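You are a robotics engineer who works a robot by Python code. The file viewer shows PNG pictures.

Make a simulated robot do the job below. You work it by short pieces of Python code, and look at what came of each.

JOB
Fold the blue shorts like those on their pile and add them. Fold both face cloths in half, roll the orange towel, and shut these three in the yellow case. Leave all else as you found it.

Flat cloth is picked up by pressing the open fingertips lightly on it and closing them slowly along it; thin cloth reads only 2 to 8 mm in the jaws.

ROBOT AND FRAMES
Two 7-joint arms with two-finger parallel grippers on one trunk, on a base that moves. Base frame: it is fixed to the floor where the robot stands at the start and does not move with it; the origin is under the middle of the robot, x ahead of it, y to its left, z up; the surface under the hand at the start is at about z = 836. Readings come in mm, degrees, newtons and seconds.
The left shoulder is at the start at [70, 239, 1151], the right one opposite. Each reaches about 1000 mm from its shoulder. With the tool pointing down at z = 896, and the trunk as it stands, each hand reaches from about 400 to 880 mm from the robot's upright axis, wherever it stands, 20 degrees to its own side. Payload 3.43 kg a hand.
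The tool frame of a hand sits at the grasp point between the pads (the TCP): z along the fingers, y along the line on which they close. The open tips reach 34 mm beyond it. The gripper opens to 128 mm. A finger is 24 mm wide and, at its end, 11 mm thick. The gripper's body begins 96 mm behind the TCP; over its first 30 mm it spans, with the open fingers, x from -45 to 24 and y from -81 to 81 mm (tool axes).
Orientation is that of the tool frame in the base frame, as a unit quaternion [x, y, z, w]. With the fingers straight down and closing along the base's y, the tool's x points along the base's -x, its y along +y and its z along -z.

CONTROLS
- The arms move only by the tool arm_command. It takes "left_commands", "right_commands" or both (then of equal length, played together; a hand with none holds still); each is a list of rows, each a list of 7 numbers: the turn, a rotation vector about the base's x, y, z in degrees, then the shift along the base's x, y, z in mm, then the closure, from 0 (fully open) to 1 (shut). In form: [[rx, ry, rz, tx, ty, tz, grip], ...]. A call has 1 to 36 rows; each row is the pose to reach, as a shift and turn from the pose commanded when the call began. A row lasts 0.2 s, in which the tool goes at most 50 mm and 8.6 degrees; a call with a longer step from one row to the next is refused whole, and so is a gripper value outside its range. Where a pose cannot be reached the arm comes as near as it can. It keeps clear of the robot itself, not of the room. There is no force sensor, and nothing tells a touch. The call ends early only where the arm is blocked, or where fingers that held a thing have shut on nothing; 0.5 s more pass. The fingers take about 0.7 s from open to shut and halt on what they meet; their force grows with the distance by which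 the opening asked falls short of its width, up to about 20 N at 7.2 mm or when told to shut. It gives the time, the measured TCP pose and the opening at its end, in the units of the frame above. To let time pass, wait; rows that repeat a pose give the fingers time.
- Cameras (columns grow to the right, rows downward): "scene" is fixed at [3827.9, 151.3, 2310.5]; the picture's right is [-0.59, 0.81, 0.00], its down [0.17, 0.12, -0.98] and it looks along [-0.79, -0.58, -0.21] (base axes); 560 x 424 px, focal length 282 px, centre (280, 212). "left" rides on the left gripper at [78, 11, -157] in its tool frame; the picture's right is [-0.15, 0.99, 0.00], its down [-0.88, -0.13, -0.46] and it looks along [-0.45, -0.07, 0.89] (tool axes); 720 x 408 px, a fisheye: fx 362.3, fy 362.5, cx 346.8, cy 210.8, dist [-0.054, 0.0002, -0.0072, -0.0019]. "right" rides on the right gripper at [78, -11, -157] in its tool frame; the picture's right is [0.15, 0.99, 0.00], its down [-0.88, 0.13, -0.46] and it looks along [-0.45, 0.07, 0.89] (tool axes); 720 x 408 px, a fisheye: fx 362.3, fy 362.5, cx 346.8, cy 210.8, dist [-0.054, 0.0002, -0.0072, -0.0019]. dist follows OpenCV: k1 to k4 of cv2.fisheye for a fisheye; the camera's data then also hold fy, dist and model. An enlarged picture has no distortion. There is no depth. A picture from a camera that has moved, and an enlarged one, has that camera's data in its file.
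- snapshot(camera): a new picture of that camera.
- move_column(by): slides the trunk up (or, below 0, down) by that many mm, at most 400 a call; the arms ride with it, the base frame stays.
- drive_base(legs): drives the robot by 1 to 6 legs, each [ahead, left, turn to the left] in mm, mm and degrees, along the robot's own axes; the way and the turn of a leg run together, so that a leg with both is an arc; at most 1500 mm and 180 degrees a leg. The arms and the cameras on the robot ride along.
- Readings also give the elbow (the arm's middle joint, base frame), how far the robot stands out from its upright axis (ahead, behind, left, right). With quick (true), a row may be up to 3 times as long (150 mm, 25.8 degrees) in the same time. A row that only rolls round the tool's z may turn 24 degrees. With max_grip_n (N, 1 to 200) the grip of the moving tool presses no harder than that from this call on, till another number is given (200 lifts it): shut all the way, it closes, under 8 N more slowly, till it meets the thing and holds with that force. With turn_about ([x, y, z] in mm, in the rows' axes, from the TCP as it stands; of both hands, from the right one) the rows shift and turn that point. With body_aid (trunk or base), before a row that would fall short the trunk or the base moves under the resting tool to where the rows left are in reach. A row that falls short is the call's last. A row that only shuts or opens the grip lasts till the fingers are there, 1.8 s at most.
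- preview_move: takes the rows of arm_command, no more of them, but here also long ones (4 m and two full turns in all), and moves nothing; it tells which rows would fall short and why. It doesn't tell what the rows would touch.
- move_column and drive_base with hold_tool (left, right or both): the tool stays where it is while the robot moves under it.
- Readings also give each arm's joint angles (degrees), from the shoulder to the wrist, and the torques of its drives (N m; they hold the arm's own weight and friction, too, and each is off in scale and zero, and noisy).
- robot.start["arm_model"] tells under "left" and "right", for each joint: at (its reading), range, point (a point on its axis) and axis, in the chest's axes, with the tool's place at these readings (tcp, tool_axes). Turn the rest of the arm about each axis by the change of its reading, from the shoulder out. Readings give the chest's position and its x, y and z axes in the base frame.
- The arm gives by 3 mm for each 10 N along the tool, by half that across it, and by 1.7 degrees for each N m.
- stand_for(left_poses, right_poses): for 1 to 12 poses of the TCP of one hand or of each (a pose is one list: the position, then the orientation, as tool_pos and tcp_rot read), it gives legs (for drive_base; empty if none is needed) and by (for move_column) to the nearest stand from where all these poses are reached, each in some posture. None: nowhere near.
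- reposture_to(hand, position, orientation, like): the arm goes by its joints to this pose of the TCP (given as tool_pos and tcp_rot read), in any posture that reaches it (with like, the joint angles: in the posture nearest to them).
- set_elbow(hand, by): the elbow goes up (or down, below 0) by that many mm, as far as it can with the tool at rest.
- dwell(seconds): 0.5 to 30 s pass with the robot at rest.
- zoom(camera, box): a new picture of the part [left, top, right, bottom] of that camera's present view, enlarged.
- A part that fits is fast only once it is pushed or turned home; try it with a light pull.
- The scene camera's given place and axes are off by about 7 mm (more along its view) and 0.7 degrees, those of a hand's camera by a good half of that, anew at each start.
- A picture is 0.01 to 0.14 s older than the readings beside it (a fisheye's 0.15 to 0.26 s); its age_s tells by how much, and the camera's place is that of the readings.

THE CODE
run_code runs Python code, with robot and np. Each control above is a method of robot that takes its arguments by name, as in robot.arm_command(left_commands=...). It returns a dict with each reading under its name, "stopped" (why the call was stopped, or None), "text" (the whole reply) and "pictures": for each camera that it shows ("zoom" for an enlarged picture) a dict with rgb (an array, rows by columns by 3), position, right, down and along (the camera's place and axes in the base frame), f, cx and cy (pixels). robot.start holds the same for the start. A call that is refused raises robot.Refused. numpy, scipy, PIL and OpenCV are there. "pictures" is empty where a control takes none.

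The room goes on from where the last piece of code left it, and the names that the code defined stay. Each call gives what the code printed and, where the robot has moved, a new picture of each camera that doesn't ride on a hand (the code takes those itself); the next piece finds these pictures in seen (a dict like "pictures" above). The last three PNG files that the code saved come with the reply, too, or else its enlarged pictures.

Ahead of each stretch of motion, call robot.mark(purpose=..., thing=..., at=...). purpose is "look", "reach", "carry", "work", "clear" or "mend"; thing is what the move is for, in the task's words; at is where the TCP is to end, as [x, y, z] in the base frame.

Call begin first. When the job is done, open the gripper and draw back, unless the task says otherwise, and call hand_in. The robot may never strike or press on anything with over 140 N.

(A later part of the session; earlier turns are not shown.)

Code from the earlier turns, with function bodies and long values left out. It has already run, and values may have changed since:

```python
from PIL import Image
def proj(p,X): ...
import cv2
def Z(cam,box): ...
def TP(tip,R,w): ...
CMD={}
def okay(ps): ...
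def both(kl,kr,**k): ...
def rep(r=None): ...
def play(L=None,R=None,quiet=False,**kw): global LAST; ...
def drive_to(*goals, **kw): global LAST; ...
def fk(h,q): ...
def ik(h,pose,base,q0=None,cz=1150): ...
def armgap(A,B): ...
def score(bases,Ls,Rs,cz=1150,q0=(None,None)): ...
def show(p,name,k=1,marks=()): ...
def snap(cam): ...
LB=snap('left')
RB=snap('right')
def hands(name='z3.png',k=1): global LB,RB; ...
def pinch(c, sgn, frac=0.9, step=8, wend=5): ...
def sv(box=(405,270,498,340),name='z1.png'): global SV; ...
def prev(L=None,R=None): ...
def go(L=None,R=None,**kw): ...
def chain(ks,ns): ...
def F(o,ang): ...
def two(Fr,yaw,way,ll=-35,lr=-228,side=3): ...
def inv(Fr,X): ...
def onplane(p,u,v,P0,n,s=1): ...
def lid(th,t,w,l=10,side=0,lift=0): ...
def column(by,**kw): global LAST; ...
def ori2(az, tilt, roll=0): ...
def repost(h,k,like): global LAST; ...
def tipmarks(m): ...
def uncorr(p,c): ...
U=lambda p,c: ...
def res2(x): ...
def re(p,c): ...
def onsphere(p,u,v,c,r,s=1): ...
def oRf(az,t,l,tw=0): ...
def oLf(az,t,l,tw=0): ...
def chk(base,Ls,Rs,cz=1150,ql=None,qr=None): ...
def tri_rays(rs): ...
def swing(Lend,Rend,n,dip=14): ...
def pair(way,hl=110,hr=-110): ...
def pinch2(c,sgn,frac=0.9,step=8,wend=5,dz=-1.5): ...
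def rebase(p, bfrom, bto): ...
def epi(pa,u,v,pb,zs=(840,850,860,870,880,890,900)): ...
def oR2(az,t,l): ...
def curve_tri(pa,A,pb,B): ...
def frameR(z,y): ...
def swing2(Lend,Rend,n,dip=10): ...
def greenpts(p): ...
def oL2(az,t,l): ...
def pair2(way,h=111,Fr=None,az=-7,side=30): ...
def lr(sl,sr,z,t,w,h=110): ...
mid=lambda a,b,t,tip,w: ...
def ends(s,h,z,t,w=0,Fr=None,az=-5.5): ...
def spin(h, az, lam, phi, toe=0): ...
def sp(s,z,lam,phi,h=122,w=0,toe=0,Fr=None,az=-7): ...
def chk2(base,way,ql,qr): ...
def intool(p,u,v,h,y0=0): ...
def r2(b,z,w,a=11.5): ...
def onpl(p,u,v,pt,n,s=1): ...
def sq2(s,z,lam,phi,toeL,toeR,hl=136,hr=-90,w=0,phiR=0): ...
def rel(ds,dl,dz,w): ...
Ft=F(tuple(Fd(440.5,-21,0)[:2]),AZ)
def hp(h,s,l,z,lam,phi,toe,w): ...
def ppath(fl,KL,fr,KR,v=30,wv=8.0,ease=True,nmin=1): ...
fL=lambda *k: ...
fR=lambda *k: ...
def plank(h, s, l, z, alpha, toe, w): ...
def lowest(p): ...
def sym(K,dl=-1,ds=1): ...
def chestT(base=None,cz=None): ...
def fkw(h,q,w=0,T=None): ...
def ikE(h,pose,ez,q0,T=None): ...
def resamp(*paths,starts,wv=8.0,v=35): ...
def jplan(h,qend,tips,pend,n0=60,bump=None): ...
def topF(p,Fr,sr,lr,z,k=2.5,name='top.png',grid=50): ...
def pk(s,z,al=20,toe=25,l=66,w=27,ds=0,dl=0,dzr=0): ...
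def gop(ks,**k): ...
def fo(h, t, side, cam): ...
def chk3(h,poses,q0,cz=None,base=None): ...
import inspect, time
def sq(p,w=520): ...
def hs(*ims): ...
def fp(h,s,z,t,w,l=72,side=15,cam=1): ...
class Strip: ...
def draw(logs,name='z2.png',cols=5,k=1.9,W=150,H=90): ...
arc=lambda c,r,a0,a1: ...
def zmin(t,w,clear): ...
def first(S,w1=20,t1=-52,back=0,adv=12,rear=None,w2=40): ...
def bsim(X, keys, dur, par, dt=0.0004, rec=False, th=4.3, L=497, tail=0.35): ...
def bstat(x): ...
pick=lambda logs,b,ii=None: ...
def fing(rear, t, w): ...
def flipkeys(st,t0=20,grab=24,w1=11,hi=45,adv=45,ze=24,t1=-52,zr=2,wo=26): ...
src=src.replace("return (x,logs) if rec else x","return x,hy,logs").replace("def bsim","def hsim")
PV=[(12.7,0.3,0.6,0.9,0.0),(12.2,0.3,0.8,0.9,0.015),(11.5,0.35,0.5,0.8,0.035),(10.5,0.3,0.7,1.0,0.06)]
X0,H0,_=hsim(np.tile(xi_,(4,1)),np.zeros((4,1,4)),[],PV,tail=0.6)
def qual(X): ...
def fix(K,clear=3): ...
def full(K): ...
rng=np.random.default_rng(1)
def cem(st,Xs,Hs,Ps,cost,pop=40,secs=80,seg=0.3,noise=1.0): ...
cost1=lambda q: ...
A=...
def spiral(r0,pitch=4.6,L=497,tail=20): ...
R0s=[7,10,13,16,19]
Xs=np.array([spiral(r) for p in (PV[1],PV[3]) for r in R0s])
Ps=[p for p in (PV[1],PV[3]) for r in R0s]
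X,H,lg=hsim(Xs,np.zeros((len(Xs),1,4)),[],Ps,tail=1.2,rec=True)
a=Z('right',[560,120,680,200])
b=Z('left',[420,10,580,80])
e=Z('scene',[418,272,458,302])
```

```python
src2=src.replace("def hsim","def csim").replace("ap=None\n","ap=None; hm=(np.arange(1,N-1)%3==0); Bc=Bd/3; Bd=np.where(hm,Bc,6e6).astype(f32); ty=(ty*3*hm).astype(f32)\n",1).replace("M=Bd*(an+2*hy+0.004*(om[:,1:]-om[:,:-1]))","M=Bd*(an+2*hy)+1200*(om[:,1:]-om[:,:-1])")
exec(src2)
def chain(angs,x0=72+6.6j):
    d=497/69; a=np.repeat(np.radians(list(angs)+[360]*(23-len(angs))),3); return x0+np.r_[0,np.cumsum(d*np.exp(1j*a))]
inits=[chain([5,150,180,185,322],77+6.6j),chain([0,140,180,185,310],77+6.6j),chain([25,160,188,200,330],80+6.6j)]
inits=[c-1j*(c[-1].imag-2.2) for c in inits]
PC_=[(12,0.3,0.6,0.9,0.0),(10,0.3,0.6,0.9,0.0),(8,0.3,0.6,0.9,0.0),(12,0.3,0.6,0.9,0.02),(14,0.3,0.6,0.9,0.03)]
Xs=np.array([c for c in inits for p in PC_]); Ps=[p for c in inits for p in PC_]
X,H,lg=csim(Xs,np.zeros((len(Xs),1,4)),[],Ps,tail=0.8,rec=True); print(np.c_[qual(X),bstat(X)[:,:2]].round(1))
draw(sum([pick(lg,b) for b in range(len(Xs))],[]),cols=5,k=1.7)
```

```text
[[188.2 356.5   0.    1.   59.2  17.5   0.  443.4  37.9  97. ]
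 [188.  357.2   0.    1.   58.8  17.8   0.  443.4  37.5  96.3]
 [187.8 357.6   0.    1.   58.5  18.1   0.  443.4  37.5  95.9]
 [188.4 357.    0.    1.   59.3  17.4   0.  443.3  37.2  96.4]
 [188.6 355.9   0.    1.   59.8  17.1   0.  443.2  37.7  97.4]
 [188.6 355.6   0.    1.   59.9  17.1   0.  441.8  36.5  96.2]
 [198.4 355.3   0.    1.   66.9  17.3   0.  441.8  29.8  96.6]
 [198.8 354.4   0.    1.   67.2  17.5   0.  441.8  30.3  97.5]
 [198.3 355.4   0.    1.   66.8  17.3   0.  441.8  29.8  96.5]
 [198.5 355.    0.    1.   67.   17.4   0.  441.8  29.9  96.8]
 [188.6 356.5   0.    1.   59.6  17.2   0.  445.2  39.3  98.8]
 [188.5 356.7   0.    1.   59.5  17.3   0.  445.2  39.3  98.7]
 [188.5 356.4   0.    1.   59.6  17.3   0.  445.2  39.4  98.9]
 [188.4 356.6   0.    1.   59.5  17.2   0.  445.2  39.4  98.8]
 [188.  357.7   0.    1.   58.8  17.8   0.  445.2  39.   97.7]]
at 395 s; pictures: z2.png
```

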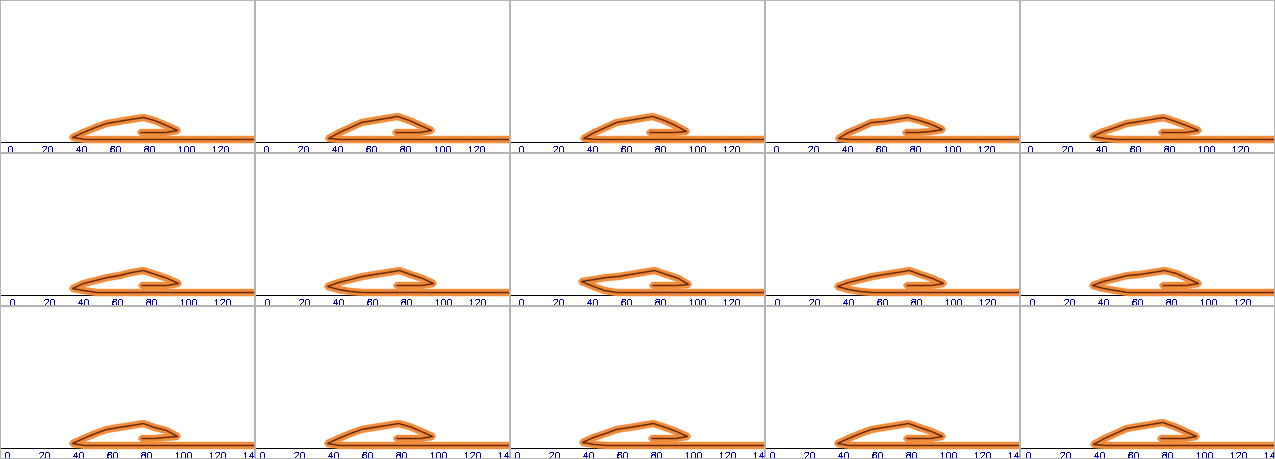

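```python
def fp(h,s,z,t,w,l=68,side=13,cam=1):
    sg=1 if h=='left' else -1
    return TP(Ft(s,sg*l-3,z),fo(h,t,side,cam),w)
PL={}; 
for h,q0 in (('left',[69,32,-86,115,72,-79,-4]),('right',[68,36,-83,113,76,-80,-19])):
    sg=1 if h=='left' else -1
    pe=fp(h,70,895,12,74); qe,e,pts=ikE(h,pe,1110,np.array(q0,float)); print(h,qe.round(),e)
    PL[h]=jplan(h,qe,[Ft(75,sg*95,945),Ft(75,sg*100,950)],pe)
    for p,q in list(zip(*PL[h]))[4::6]:
        pts=fkw(h,q)[1]; print('  ',np.round(q).astype(int).tolist(),'tip',inv(Ft,p.tip()).round(),'z',p.R.apply([0,0,1]).round(2),'low',lowest(p).round(),'elb',pts[3].round(),'wr',pts[5].round())
(Lp,Rp),tt=resamp(PL['left'][0],PL['right'][0],starts=[CMD['left'],CMD['right']]); print(len(Lp),prev(Lp,Rp))
```

```text
left [ 67.  32. -81. 127.  60. -87.   5.] 3.369661028083351e-13
   [59, 42, -118, 139, 139, 76, 98] tip [ 68.  76. 913.] z [ 0.78 -0.57 -0.24] low [468.  69. 901.] elb [ 487.  450. 1066.] wr [371. 144. 980.]
   [59, 51, -115, 137, 131, 58, 88] tip [ 72.  86. 931.] z [ 0.7  -0.7  -0.16] low [496. 102. 909.] elb [ 456.  501. 1089.] wr [398. 187. 976.]
   [60, 57, -111, 133, 122, 41, 78] tip [ 75.  93. 942.] z [ 0.58 -0.8  -0.13] low [463.  85. 894.] elb [ 432.  534. 1112.] wr [433. 224. 978.]
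   [62, 61, -107, 129, 113, 23, 67] tip [ 75.  96. 946.] z [ 0.43 -0.89 -0.16] low [502. 124. 888.] elb [ 419.  552. 1132.] wr [474. 249. 992.]
   [65, 63, -101, 127, 105, 5, 57] tip [ 75.  98. 948.] z [ 0.27 -0.92 -0.27] low [552. 154. 902.] elb [ 417.  559. 1149.] wr [ 515.  261. 1023.]
   [68, 62, -96, 125, 96, -13, 47] tip [ 75. 100. 950.] z [ 0.15 -0.89 -0.43] low [554. 162. 929.] elb [ 428.  555. 1162.] wr [ 549.  253. 1066.]
   [71, 59, -91, 126, 87, -31, 37] tip [ 75. 100. 950.] z [ 0.08 -0.79 -0.61] low [598. 166. 964.] elb [ 450.  539. 1170.] wr [ 568.  227. 1114.]
   [73, 53, -86, 127, 79, -49, 27] tip [ 74.  94. 941.] z [ 0.06 -0.64 -0.77] low [ 629.  143. 1001.] elb [ 484.  506. 1168.] wr [ 570.  179. 1149.]
   [72, 44, -83, 128, 70, -66, 17] tip [ 72.  83. 923.] z [ 0.1  -0.45 -0.89] low [ 643.   96. 1025.] elb [ 522.  454. 1151.] wr [ 556.  117. 1163.]
   [68, 34, -81, 128, 61, -84, 6] tip [ 70.  68. 899.] z [ 0.18 -0.26 -0.95] low [ 479.   37. 1001.] elb [ 548.  387. 1117.] wr [ 533.   51. 1155.]
right [ 65.  38. -77. 126.  64. -84. -12.] 3.4639125471157817e-13
   [41, 55, -91, 136, 142, 47, 82] tip [ 68. -76. 913.] z [ 0.85  0.48 -0.23] low [ 456. -235.  900.] elb [ 254. -609. 1044.] wr [ 348. -291.  977.]
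   [43, 60, -89, 133, 133, 33, 72] tip [ 72. -86. 931.] z [ 0.79  0.59 -0.17] low [ 429. -207.  896.] elb [ 238. -630. 1073.] wr [ 367. -332.  978.]
   [46, 64, -87, 129, 125, 19, 61] tip [ 75. -93. 942.] z [ 0.69  0.7  -0.17] low [ 454. -256.  889.] elb [ 230. -644. 1098.] wr [ 395. -369.  989.]
   [49, 65, -85, 126, 116, 4, 51] tip [ 75. -96. 946.] z [ 0.58  0.78 -0.23] low [ 489. -299.  894.] elb [ 232. -650. 1117.] wr [ 426. -394. 1010.]
   [54, 65, -83, 124, 108, -10, 41] tip [ 75. -98. 948.] z [ 0.46  0.82 -0.34] low [ 488. -307.  916.] elb [ 241. -651. 1130.] wr [ 458. -407. 1041.]
   [58, 64, -80, 123, 99, -24, 31] tip [  75. -100.  950.] z [ 0.35  0.8  -0.48] low [ 527. -333.  938.] elb [ 260. -648. 1140.] wr [ 486. -404. 1080.]
   [62, 61, -78, 124, 91, -39, 21] tip [  75. -100.  950.] z [ 0.27  0.73 -0.63] low [ 565. -340.  974.] elb [ 286. -639. 1147.] wr [ 506. -383. 1121.]
   [65, 56, -76, 125, 82, -53, 10] tip [ 74. -96. 941.] z [ 0.23  0.6  -0.77] low [ 597. -322. 1008.] elb [ 323. -621. 1146.] wr [ 518. -344. 1150.]
   [67, 48, -76, 126, 74, -67, 0] tip [ 72. -86. 923.] z [ 0.2   0.43 -0.88] low [ 468. -219. 1024.] elb [ 366. -589. 1136.] wr [ 522. -290. 1161.]
   [66, 40, -77, 126, 65, -81, -10] tip [ 70. -73. 899.] z [ 0.21  0.25 -0.95] low [ 468. -209. 1000.] elb [ 408. -545. 1115.] wr [ 519. -228. 1155.]
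PREVIEW left hand would fall short: row 25, 26, 27, 28, 29, 30, 31, 32, 33 (row 25: joint 4 at its end (1 is at the shoulder); short by 2.0 mm and 181.0 degrees; another posture of the arm reaches the last pose; with body_aid the robot looks for a place from which the rows are in reach)
right hand would fall short: row 25, 26, 27, 28, 29, 30, 31, 32, 33 (row 25: joint 4, 5 at its end (1 is at the shoulder); short by 2.0 mm and 151.0 degrees; another posture of the arm reaches the last pose; with body_aid the robot looks for a place from which the rows are in reach)
33 False
at 395 s; pictures: scene
```

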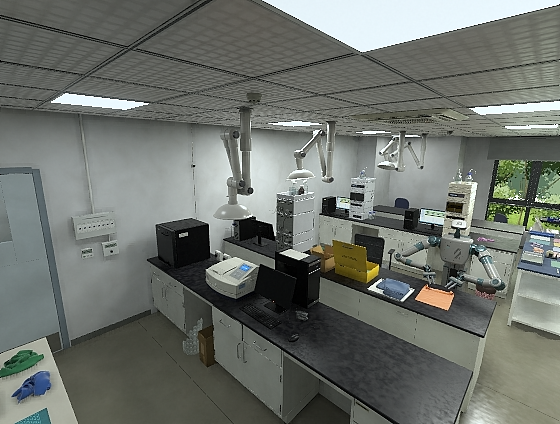

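```python
print([round(np.degrees((p.R*CMD['left'].R.inv()).magnitude())) for p in Lp][18:27])
robot.mark(purpose='reach',thing='orange towel',at=Lp[-1].p.round().tolist())
go(Lp[:21],Rp[:21])
for h in ('left','right'): print(h,'planned',np.round(PL[h][1][int(tt[20]*60)-1]).astype(int).tolist())
print(prev(Lp[21:],Rp[21:]))
```

```text
[135, 143, 151, 159, 167, 175, 177, 169, 162]
t 401.1 stopped None base [73.4, -10.2, -6.9]
  left tip [587.   11.8 949.3] err [-0.1 -0.2 -0.8] 0.4 w 57.9 q [105, 51, -140, 125, 64, 5, 75] elb [491.0, 498.0, 1302.1]
  right tip [ 578.8 -187.6  949.5] err [ 0.   0.1 -0.5] 0.1 w 57.6 q [56, 62, -72, 123, 93, -36, 26] elb [264.0, -641.0, 1128.0]
left planned [69, 61, -93, 125, 92, -22, 42]
right planned [60, 63, -79, 123, 95, -31, 26]
True
at 401 s; pictures: scene
```

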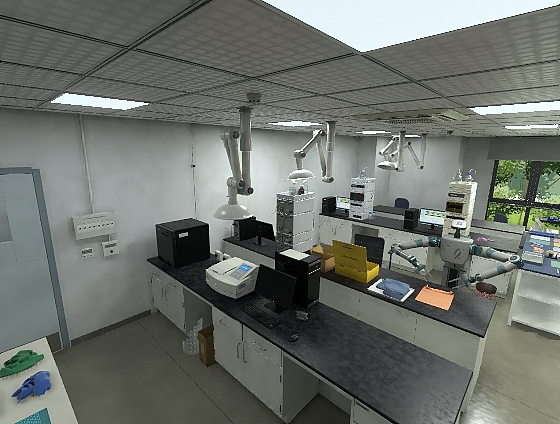

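```python
go(Lp[21:],Rp[21:]); hands(); sv((418,270,466,306))
```

```text
t 404.7 stopped None base [73.4, -10.2, -6.9]
  left tip [580.3 -23.1 894.2] err [-0.3 -0.4 -0.8] 0.2 w 73.0 q [107, 23, -128, 127, 63, -48, 27] elb [577.0, 314.0, 1346.0]
  right tip [ 574.9 -158.9  894.8] err [-0.  -0.3 -0.2] 0.3 w 73.6 q [75, 39, -88, 126, 66, -76, -8] elb [423.0, -541.0, 1160.0]
at 405 s; pictures: scene, z3.png, z1.png
```

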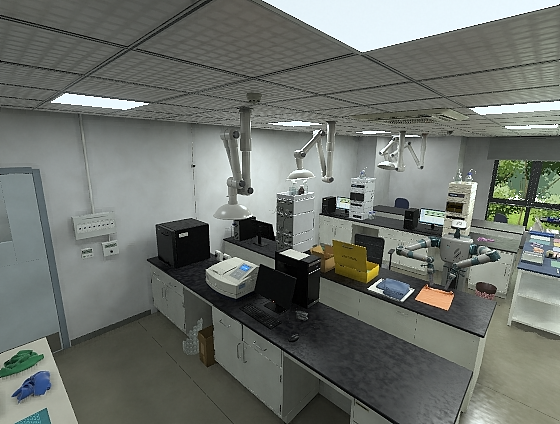

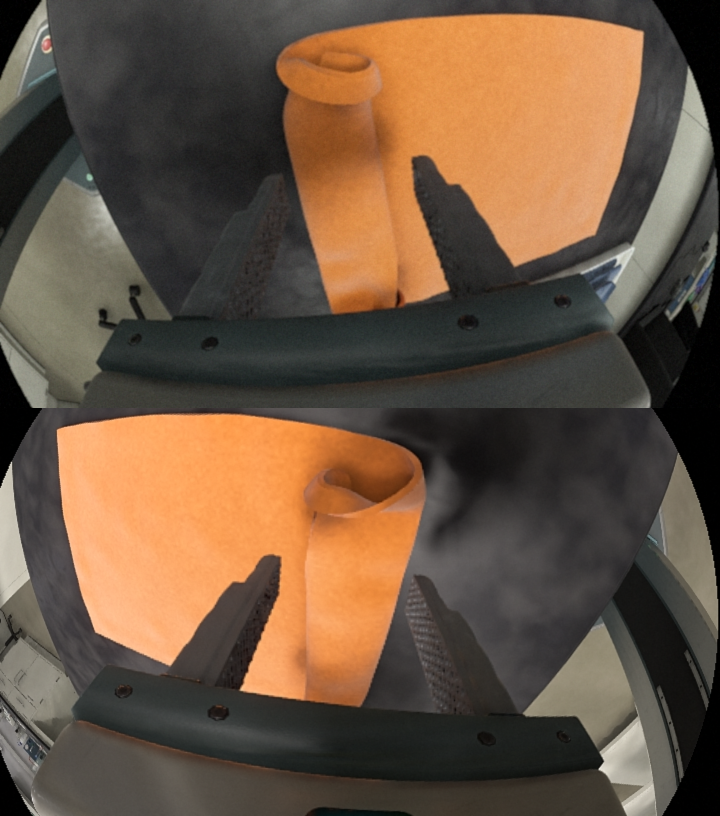

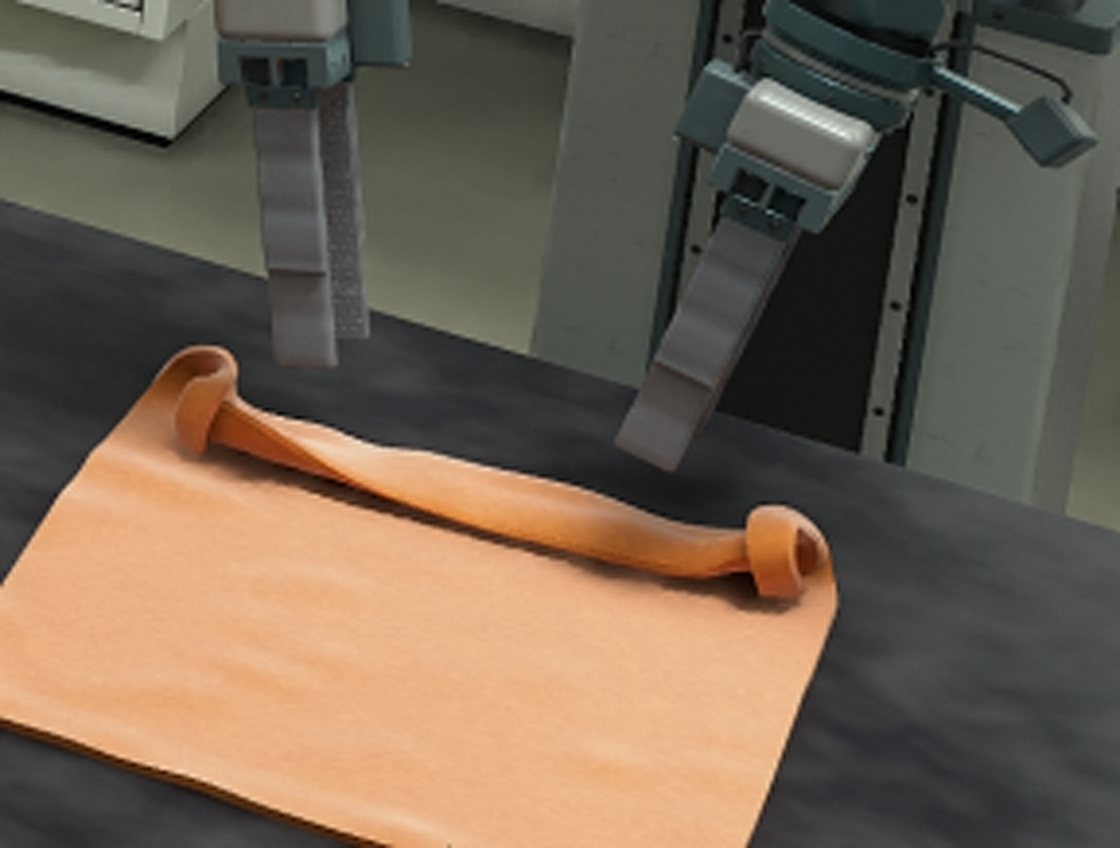

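```python
a=Z('left',[250,15,420,125]); b=Z('right',[280,15,450,125])
Image.fromarray(np.vstack([sq(a,800),sq(b,800)])).save('z2.png')
Image.fromarray(np.hstack([topF(LB,Ft,(0,150),(-60,160),849,k=3),topF(RB,Ft,(0,150),(-160,60),849,k=3)])).save('top.png')
```

```text
at 405 s; pictures: z2.png, top.png
```

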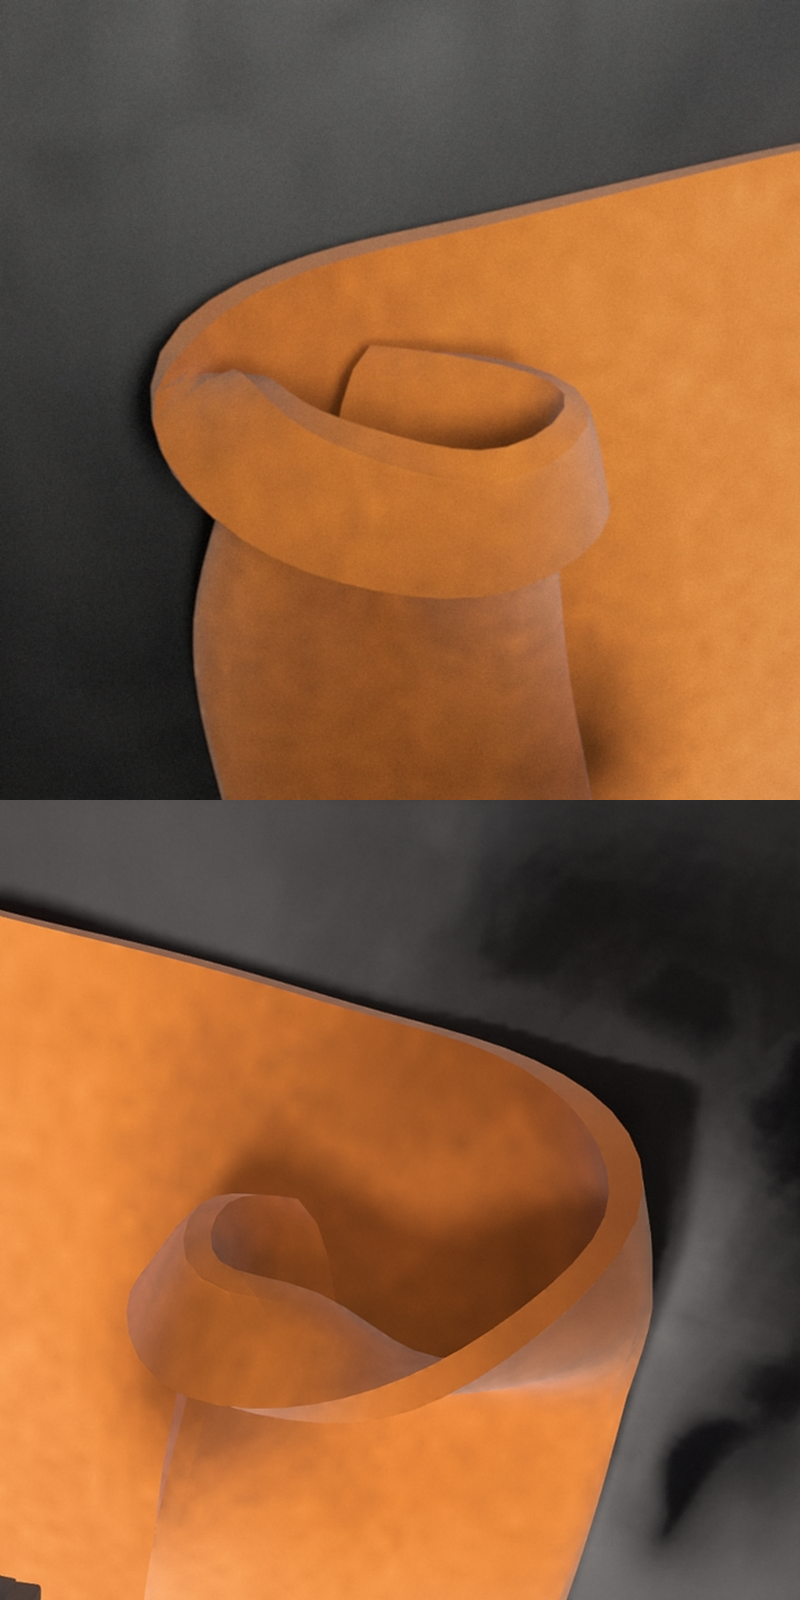

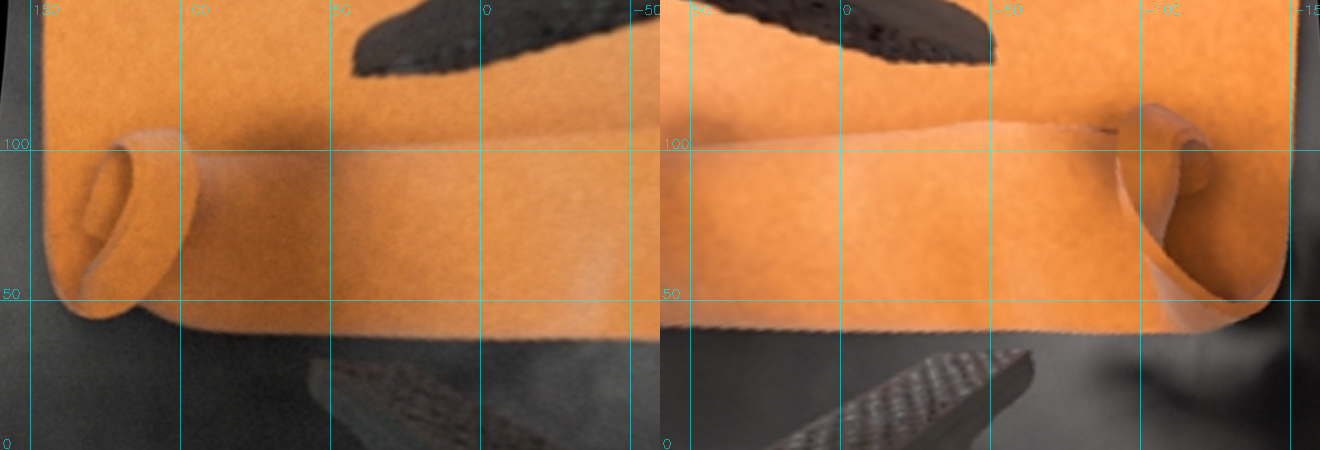

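```python
def cgr(c,t,w,d):
    # tip centre such that the point c lies d mm up between the fingers
    u=np.radians(t); s,z=c[0]+d*np.sin(u),c[1]-d*np.cos(u); return (s,max(z,(2 if t>0 else 5.5)+(w/2+11)*abs(np.sin(u))),t,w)
def rel(e,wo):
    u=np.radians(e[2]); dw=(wo-e[3])/2; o=(e[0]-dw*np.cos(u),e[1]-dw*np.sin(u),e[2],wo)
    return [o,(o[0]+25,o[1]+3,e[2],wo),(o[0]+55,o[1]+35,e[2],wo)]
out=[]
for sim_,Xs,Hs,Ps,nm in ((hsim,X0[1:],H0[1:],PV[1:],'fine'),):
  for w1 in (40,30):
    c=(38+w1/2,20); ks=[(69,45,2,72),(69,5,2,72),(38+w1/2,5.5,2,w1),cgr((c[0]+9,22),-25,w1,12),cgr((c[0]+18,26),-52,w1,12)]
    X,H,lg=sim_(Xs,[ks+rel(ks[-1],w1+12)]*len(Xs),[0.3,0.6,0.35,0.35,0.2,0.3,0.3],Ps,hs0=Hs,rec=True,tail=0.6); print(nm,w1,qual(X).round(1)[:,[0,1,3,4,5]].tolist())
    for b in (0,2): out+=pick(lg,b,(1,2,3,5,7))
Xc,Hc,_=csim(np.array([inits[0]]*2),np.zeros((2,1,4)),[],[PC_[0],PC_[4]],tail=0.6)
for w1 in (40,30):
    c=(38+w1/2,20); ks=[(69,45,2,72),(69,5,2,72),(38+w1/2,5.5,2,w1),cgr((c[0]+9,22),-25,w1,12),cgr((c[0]+18,26),-52,w1,12)]
    X,H,lg=csim(Xc,[ks+rel(ks[-1],w1+12)]*2,[0.3,0.6,0.35,0.35,0.2,0.3,0.3],[PC_[0],PC_[4]],hs0=Hc,rec=True,tail=0.6); print('coarse',w1,qual(X).round(1)[:,[0,1,3,4,5]].tolist())
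    out+=pick(lg,1,(1,2,3,5,7))
draw(out,cols=5,k=1.7)
```

```text
fine 40 [[188.0, 365.8, 1.0, 52.9, 21.1], [187.7, 364.7, 1.0, 53.6, 20.0], [186.1, 365.8, 1.0, 52.5, 19.2]]
fine 30 [[187.3, 376.0, 1.0, 52.6, 21.2], [186.8, 372.1, 1.0, 51.3, 21.5], [186.1, 371.9, 1.0, 51.9, 19.6]]
coarse 40 [[179.2, 375.6, 1.0, 41.1, 28.7], [180.2, 375.5, 1.0, 42.3, 28.3]]
coarse 30 [[175.4, 383.3, 1.0, 33.6, 29.9], [177.5, 383.3, 1.0, 35.4, 29.7]]
at 405 s; pictures: z2.png
```

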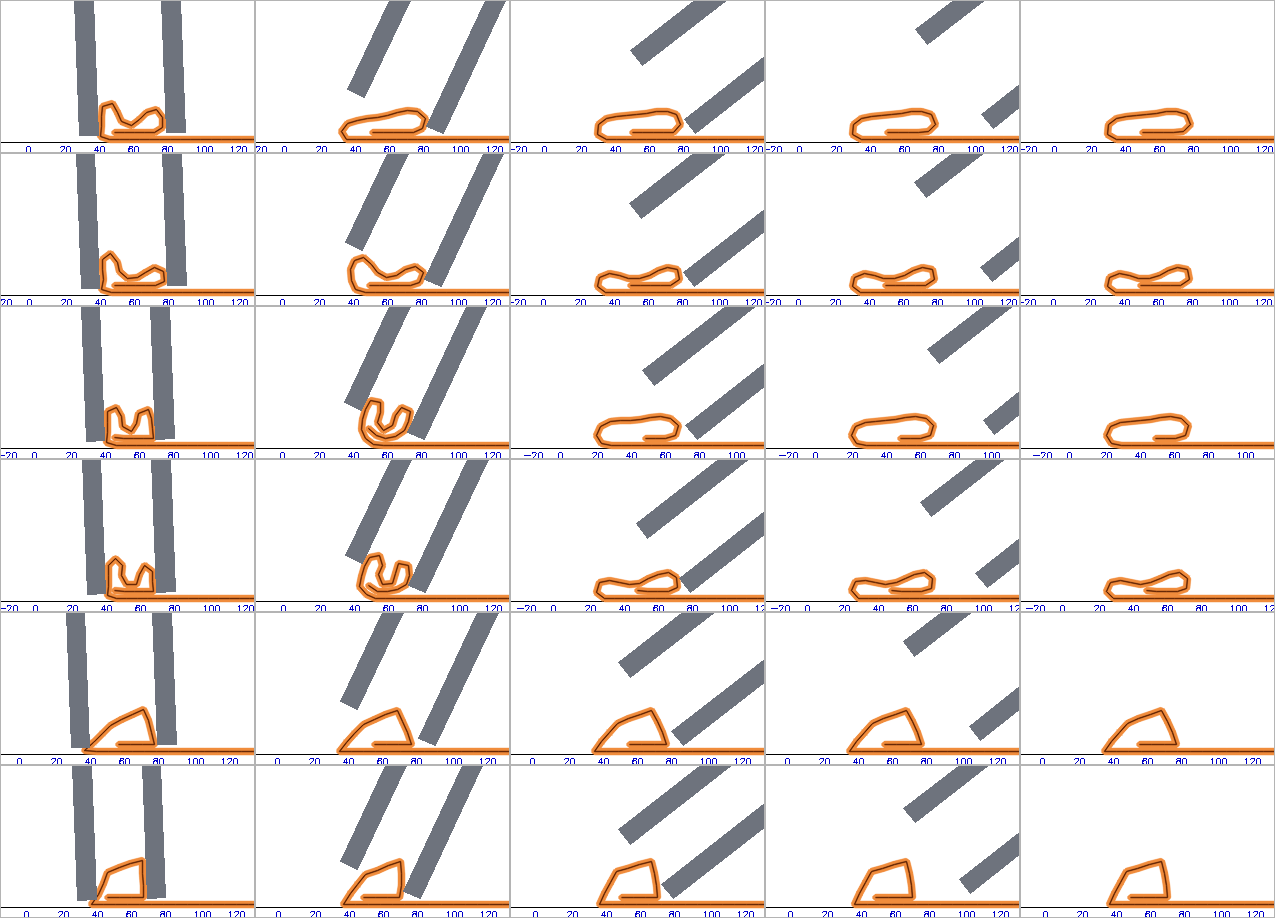

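```python
def fk2(sl,sr,z,t,wl,wr=None,l=68,side=13): return fp('left',sl,z,t,wl,l,side),fp('right',sr,z,t,wl if wr is None else wr,l,side)
k1=fk2(69.5,74,868,4,75,83); k2=fk2(69.5,74,843.2,2.5,75,83)
robot.mark(purpose='reach',thing='orange towel',at=k2[0].p.round().tolist())
gop([k1,k2],v=22)
robot.mark(purpose='work',thing='orange towel',at=fp('left',55,844,2.5,34).p.round().tolist())
Lp=[];Rp=[]
for u in (0.12,0.3,0.5,0.7,0.88,1,1):
    wl=75+(34-75)*u; wr=83+(34-83)*u; r0=32+6*min(1,u*2)
    a,b=fk2(r0+wl/2,r0+wr/2,843.2+0.8*u,2.5,wl,wr); Lp.append(a); Rp.append(b)
go(Lp,Rp)
def look(box=(418,270,466,306)):
    global EA,EB
    hands('z3.png'); sv(box); ims=[]
    for h,p,sg in (('left',LB,1),('right',RB,-1)):
        c=CMD[h].tip(); s=inv(Ft,c)[0]; uv=proj(p,Ft(s,sg*108,max(858,c[2]-5))); r=80
        u0=int(np.clip(uv[0]-r,0,720-2*r)); v0=int(np.clip(uv[1]-r,0,408-2*r)); ims.append(Z(h,[u0,v0,u0+2*r,v0+2*r]))
    EA,EB=ims; Image.fromarray(hs(sq(EA,620),sq(EB,620))).save('z2.png')
look()
```

```text
t 405.9 stopped None base [73.4, -10.2, -6.9]
  left tip [579.5 -22.6 842.8] err [-0.6  0.1 -0.4] 0.3 w 73.0 q [98, 26, -124, 118, 76, -47, 10] elb [584.0, 328.0, 1284.0]
  right tip [ 578.9 -159.   842.8] err [-0.3 -0.4 -0.4] 0.2 w 82.6 q [72, 37, -90, 115, 73, -74, -16] elb [427.0, -528.0, 1137.0]
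t 407.7 stopped None base [73.4, -10.2, -6.9]
  left tip [565.5 -21.8 842.9] err [-0.   0.2 -1.1] 0.4 w 32.6 q [97, 26, -124, 120, 73, -48, 14] elb [584.0, 329.0, 1282.0]
  right tip [ 560.4 -158.   843.5] err [ 0.3 -0.3 -0.5] 0.2 w 32.3 q [71, 38, -90, 119, 72, -74, -13] elb [422.0, -533.0, 1135.0]
at 408 s; pictures: scene, z3.png, z1.png, z2.png
```

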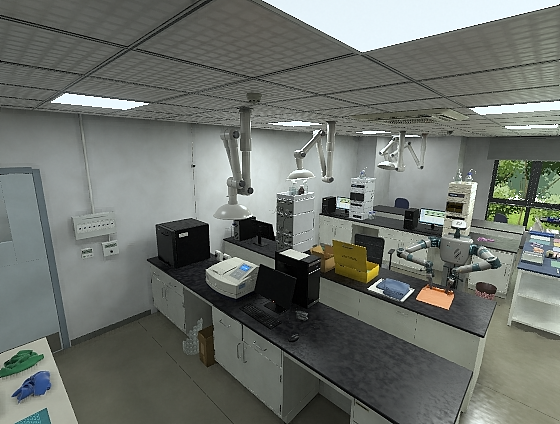

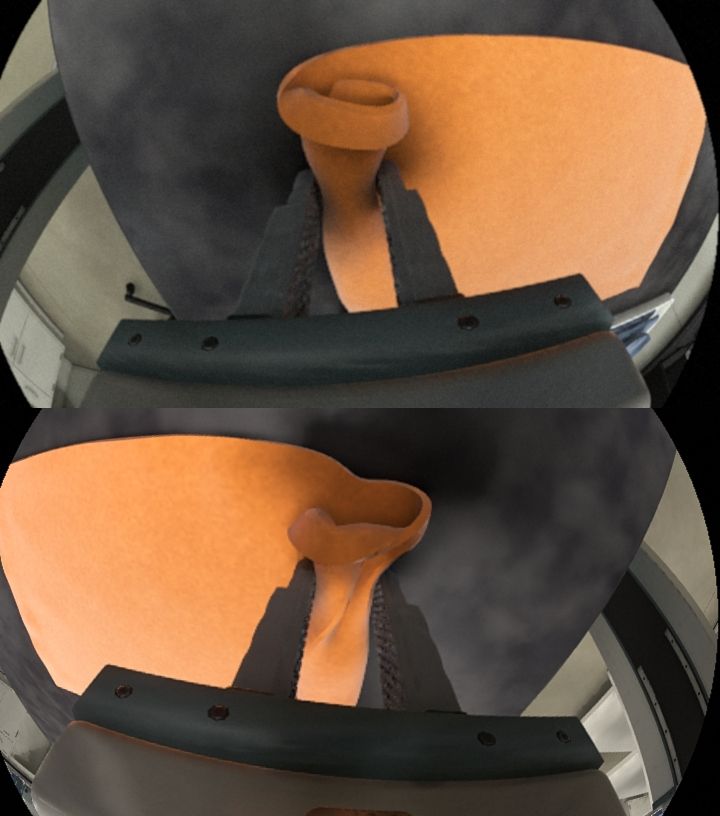

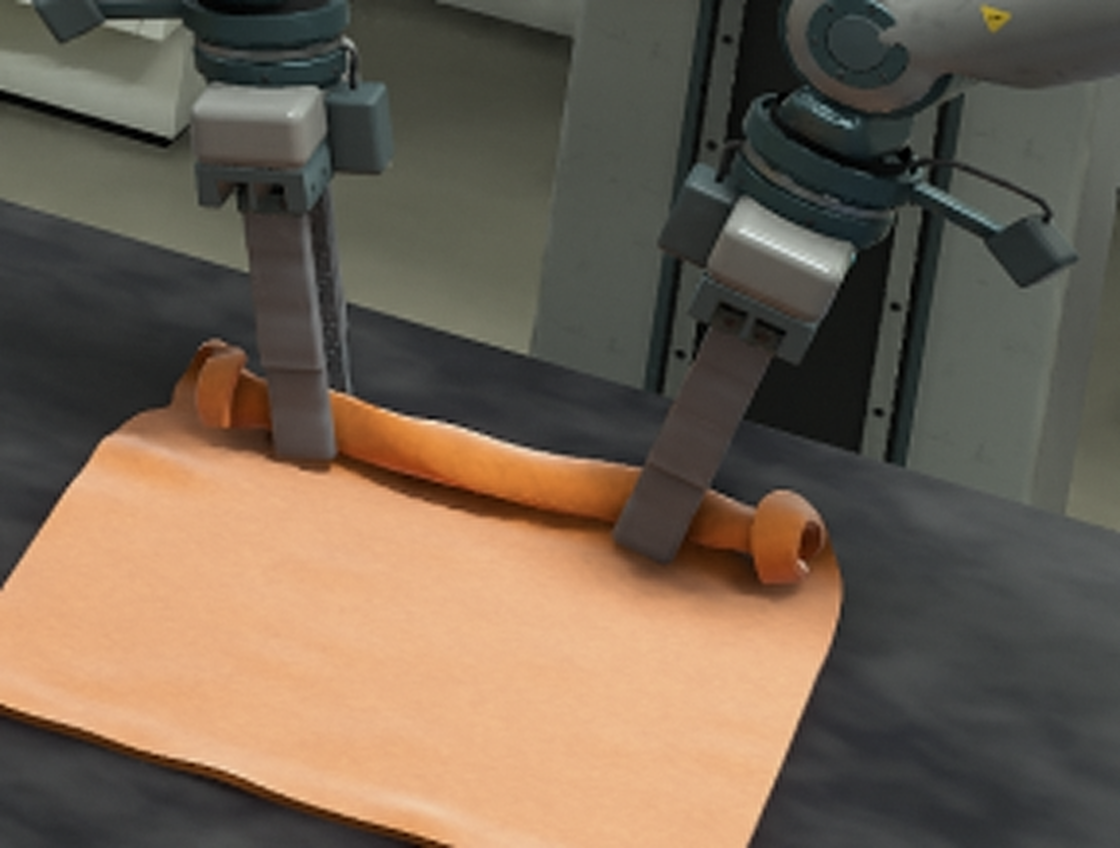

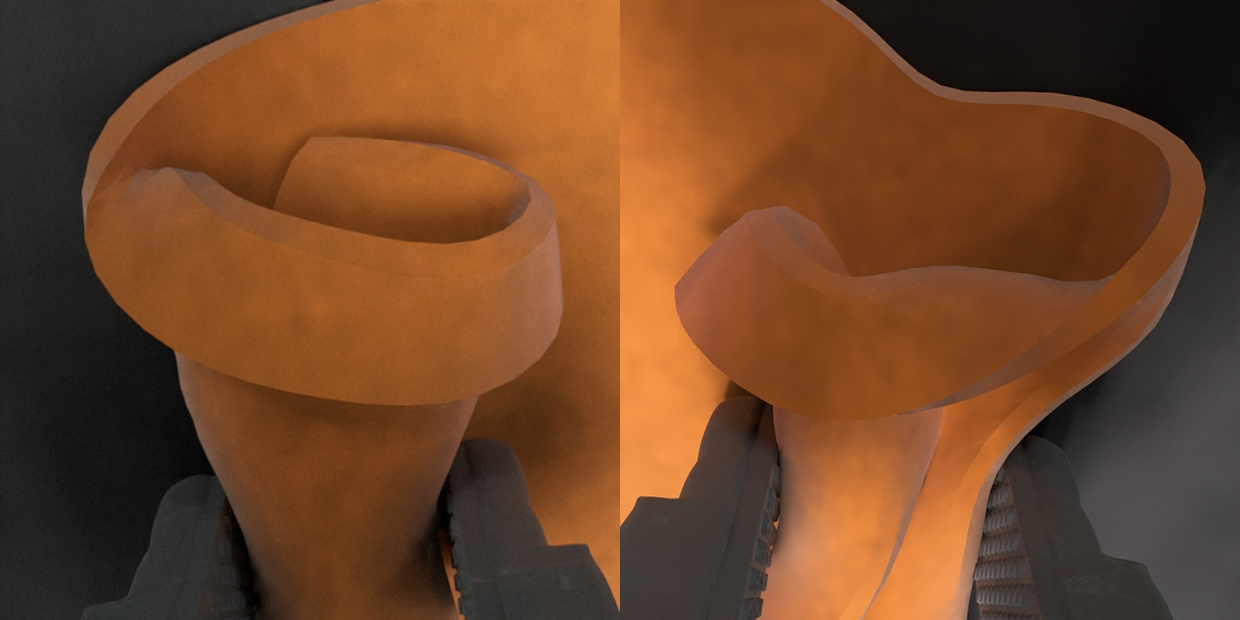

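```python
a,b=fk2(52,52,846,2.5,24); a2,b2=fk2(49,49,846.5,2.5,0)
go([a,a2],[b,b2],max_grip_n=6)
robot.mark(purpose='work',thing='orange towel',at=fp('left',76,860,-52,0).p.round().tolist())
gop([fk2(60,60,853,-24,0),fk2(76,76,860,-52,0)],v=25,wv=7.5)
look()
```

```text
t 408.7 stopped None base [73.4, -10.2, -6.9]
  left tip [559.2 -21.7 845.7] err [-0.4  0.1 -0.8] 0.4 w 20.2 q [98, 26, -124, 121, 73, -48, 15] elb [583.0, 330.0, 1283.0]
  right tip [ 554.3 -157.6  846.4] err [ 0.2 -0.1 -0.1] 0.2 w 20.8 q [72, 38, -90, 120, 72, -74, -13] elb [421.0, -535.0, 1135.0]
t 411.1 stopped None base [73.4, -10.2, -6.9]
  left tip [585.8 -23.  859.9] err [-0.9  0.  -0.2] 0.3 w 13.8 q [80, 17, -110, 64, 140, -90, -42] elb [589.0, 263.0, 1165.0]
  right tip [ 580.5 -158.6  860.2] err [-0.6  0.1  0.3] 0.3 w 15.0 q [70, 16, -87, 57, 118, -109, -43] elb [495.0, -392.0, 1108.0]
at 411 s; pictures: scene, z3.png, z1.png, z2.png
```

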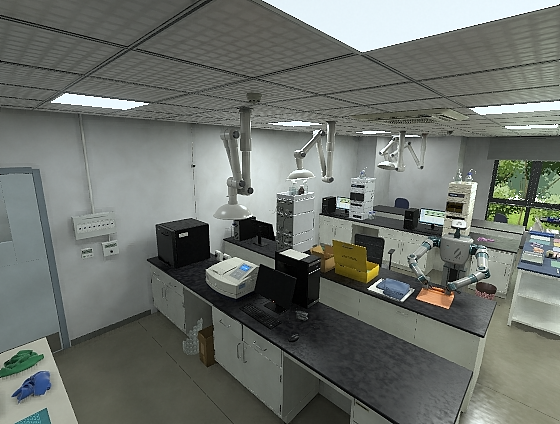

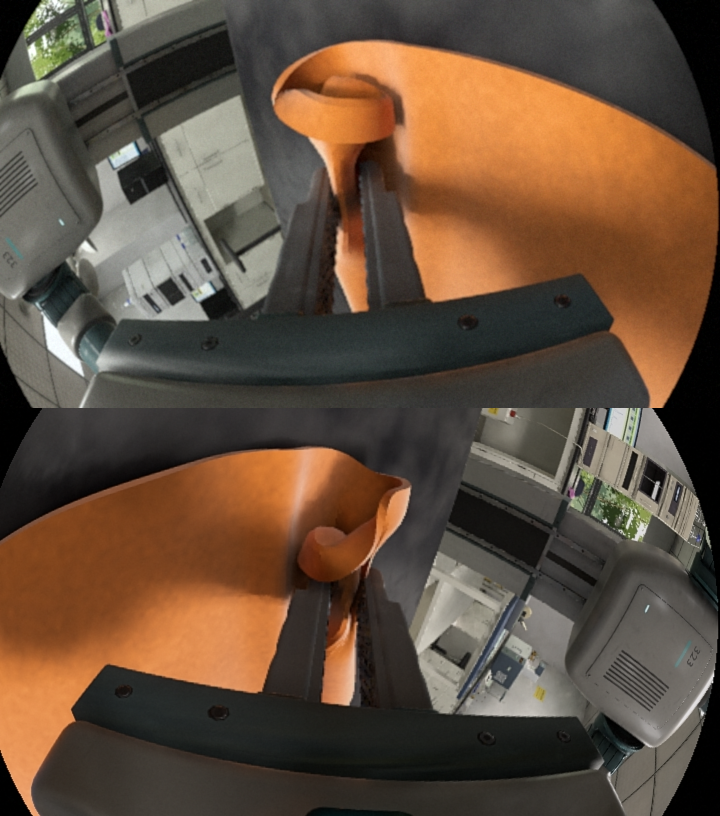

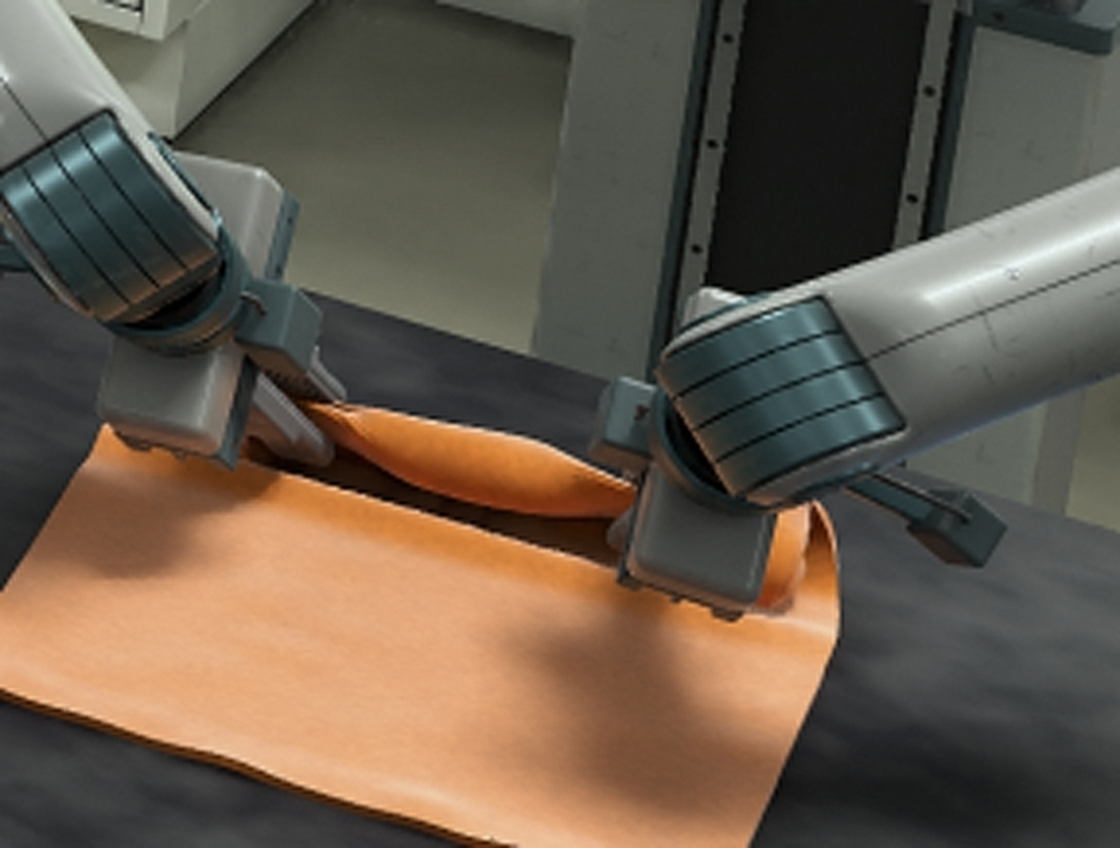

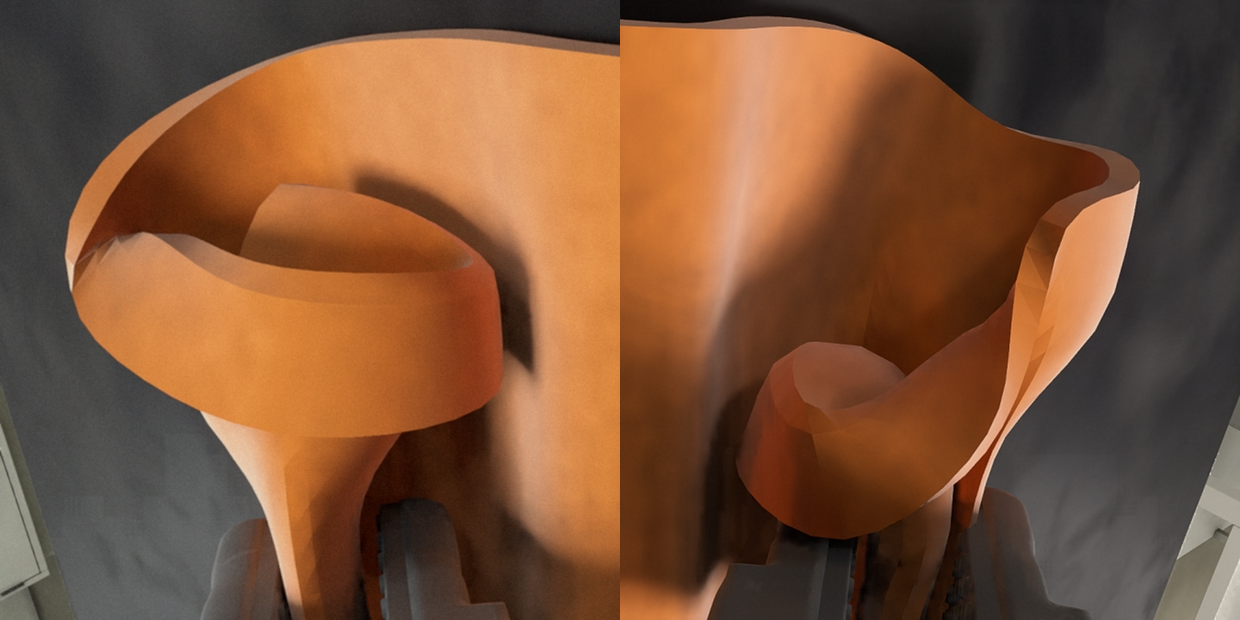

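```python
gop([fk2(54,54,861,-52,0)],v=12)
robot.mark(purpose='reach',thing='orange towel',at=fp('left',60,897,5,70).p.round().tolist())
go(*map(list,zip(fk2(52,52,864,-52,26),fk2(53,53,866,-52,28))),max_grip_n=200)
gop([fk2(78,78,871,-50,34),fk2(92,92,895,-35,55),fk2(62,62,900,5,70)],v=30,wv=8)
look()
```

```text
t 412.2 stopped None base [73.4, -10.2, -6.9]
  left tip [564.7 -22.1 860.3] err [ 0.1 -0.2 -0.8] 0.3 w 13.8 q [81, 19, -112, 70, 140, -87, -40] elb [589.0, 275.0, 1172.0]
  right tip [ 558.9 -158.1  860.5] err [-0.1 -0.2 -0.6] 0.3 w 15.0 q [70, 19, -88, 64, 120, -106, -40] elb [488.0, -412.0, 1107.0]
t 413.0 stopped None base [73.4, -10.2, -6.9]
  left tip [563.2 -21.9 864.8] err [-0.4  0.1 -1.4] 0.4 w 27.8 q [81, 19, -111, 71, 140, -87, -40] elb [589.0, 278.0, 1174.0]
  right tip [ 558.  -157.6  865.3] err [-0.   0.3 -0.7] 0.2 w 27.8 q [70, 19, -88, 65, 120, -106, -39] elb [488.0, -414.0, 1110.0]
t 415.7 stopped None base [73.4, -10.2, -6.9]
  left tip [572.8 -22.1 898.9] err [ 0.2  0.3 -1.1] 0.5 w 69.8 q [106, 25, -126, 124, 77, -46, 15] elb [575.0, 327.0, 1344.0]
  right tip [ 567.1 -158.   899.9] err [ 0.2  0.2 -0.1] 0.3 w 68.8 q [78, 38, -89, 122, 76, -76, -11] elb [430.0, -537.0, 1173.0]
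at 416 s; pictures: scene, z3.png, z1.png, z2.png
```

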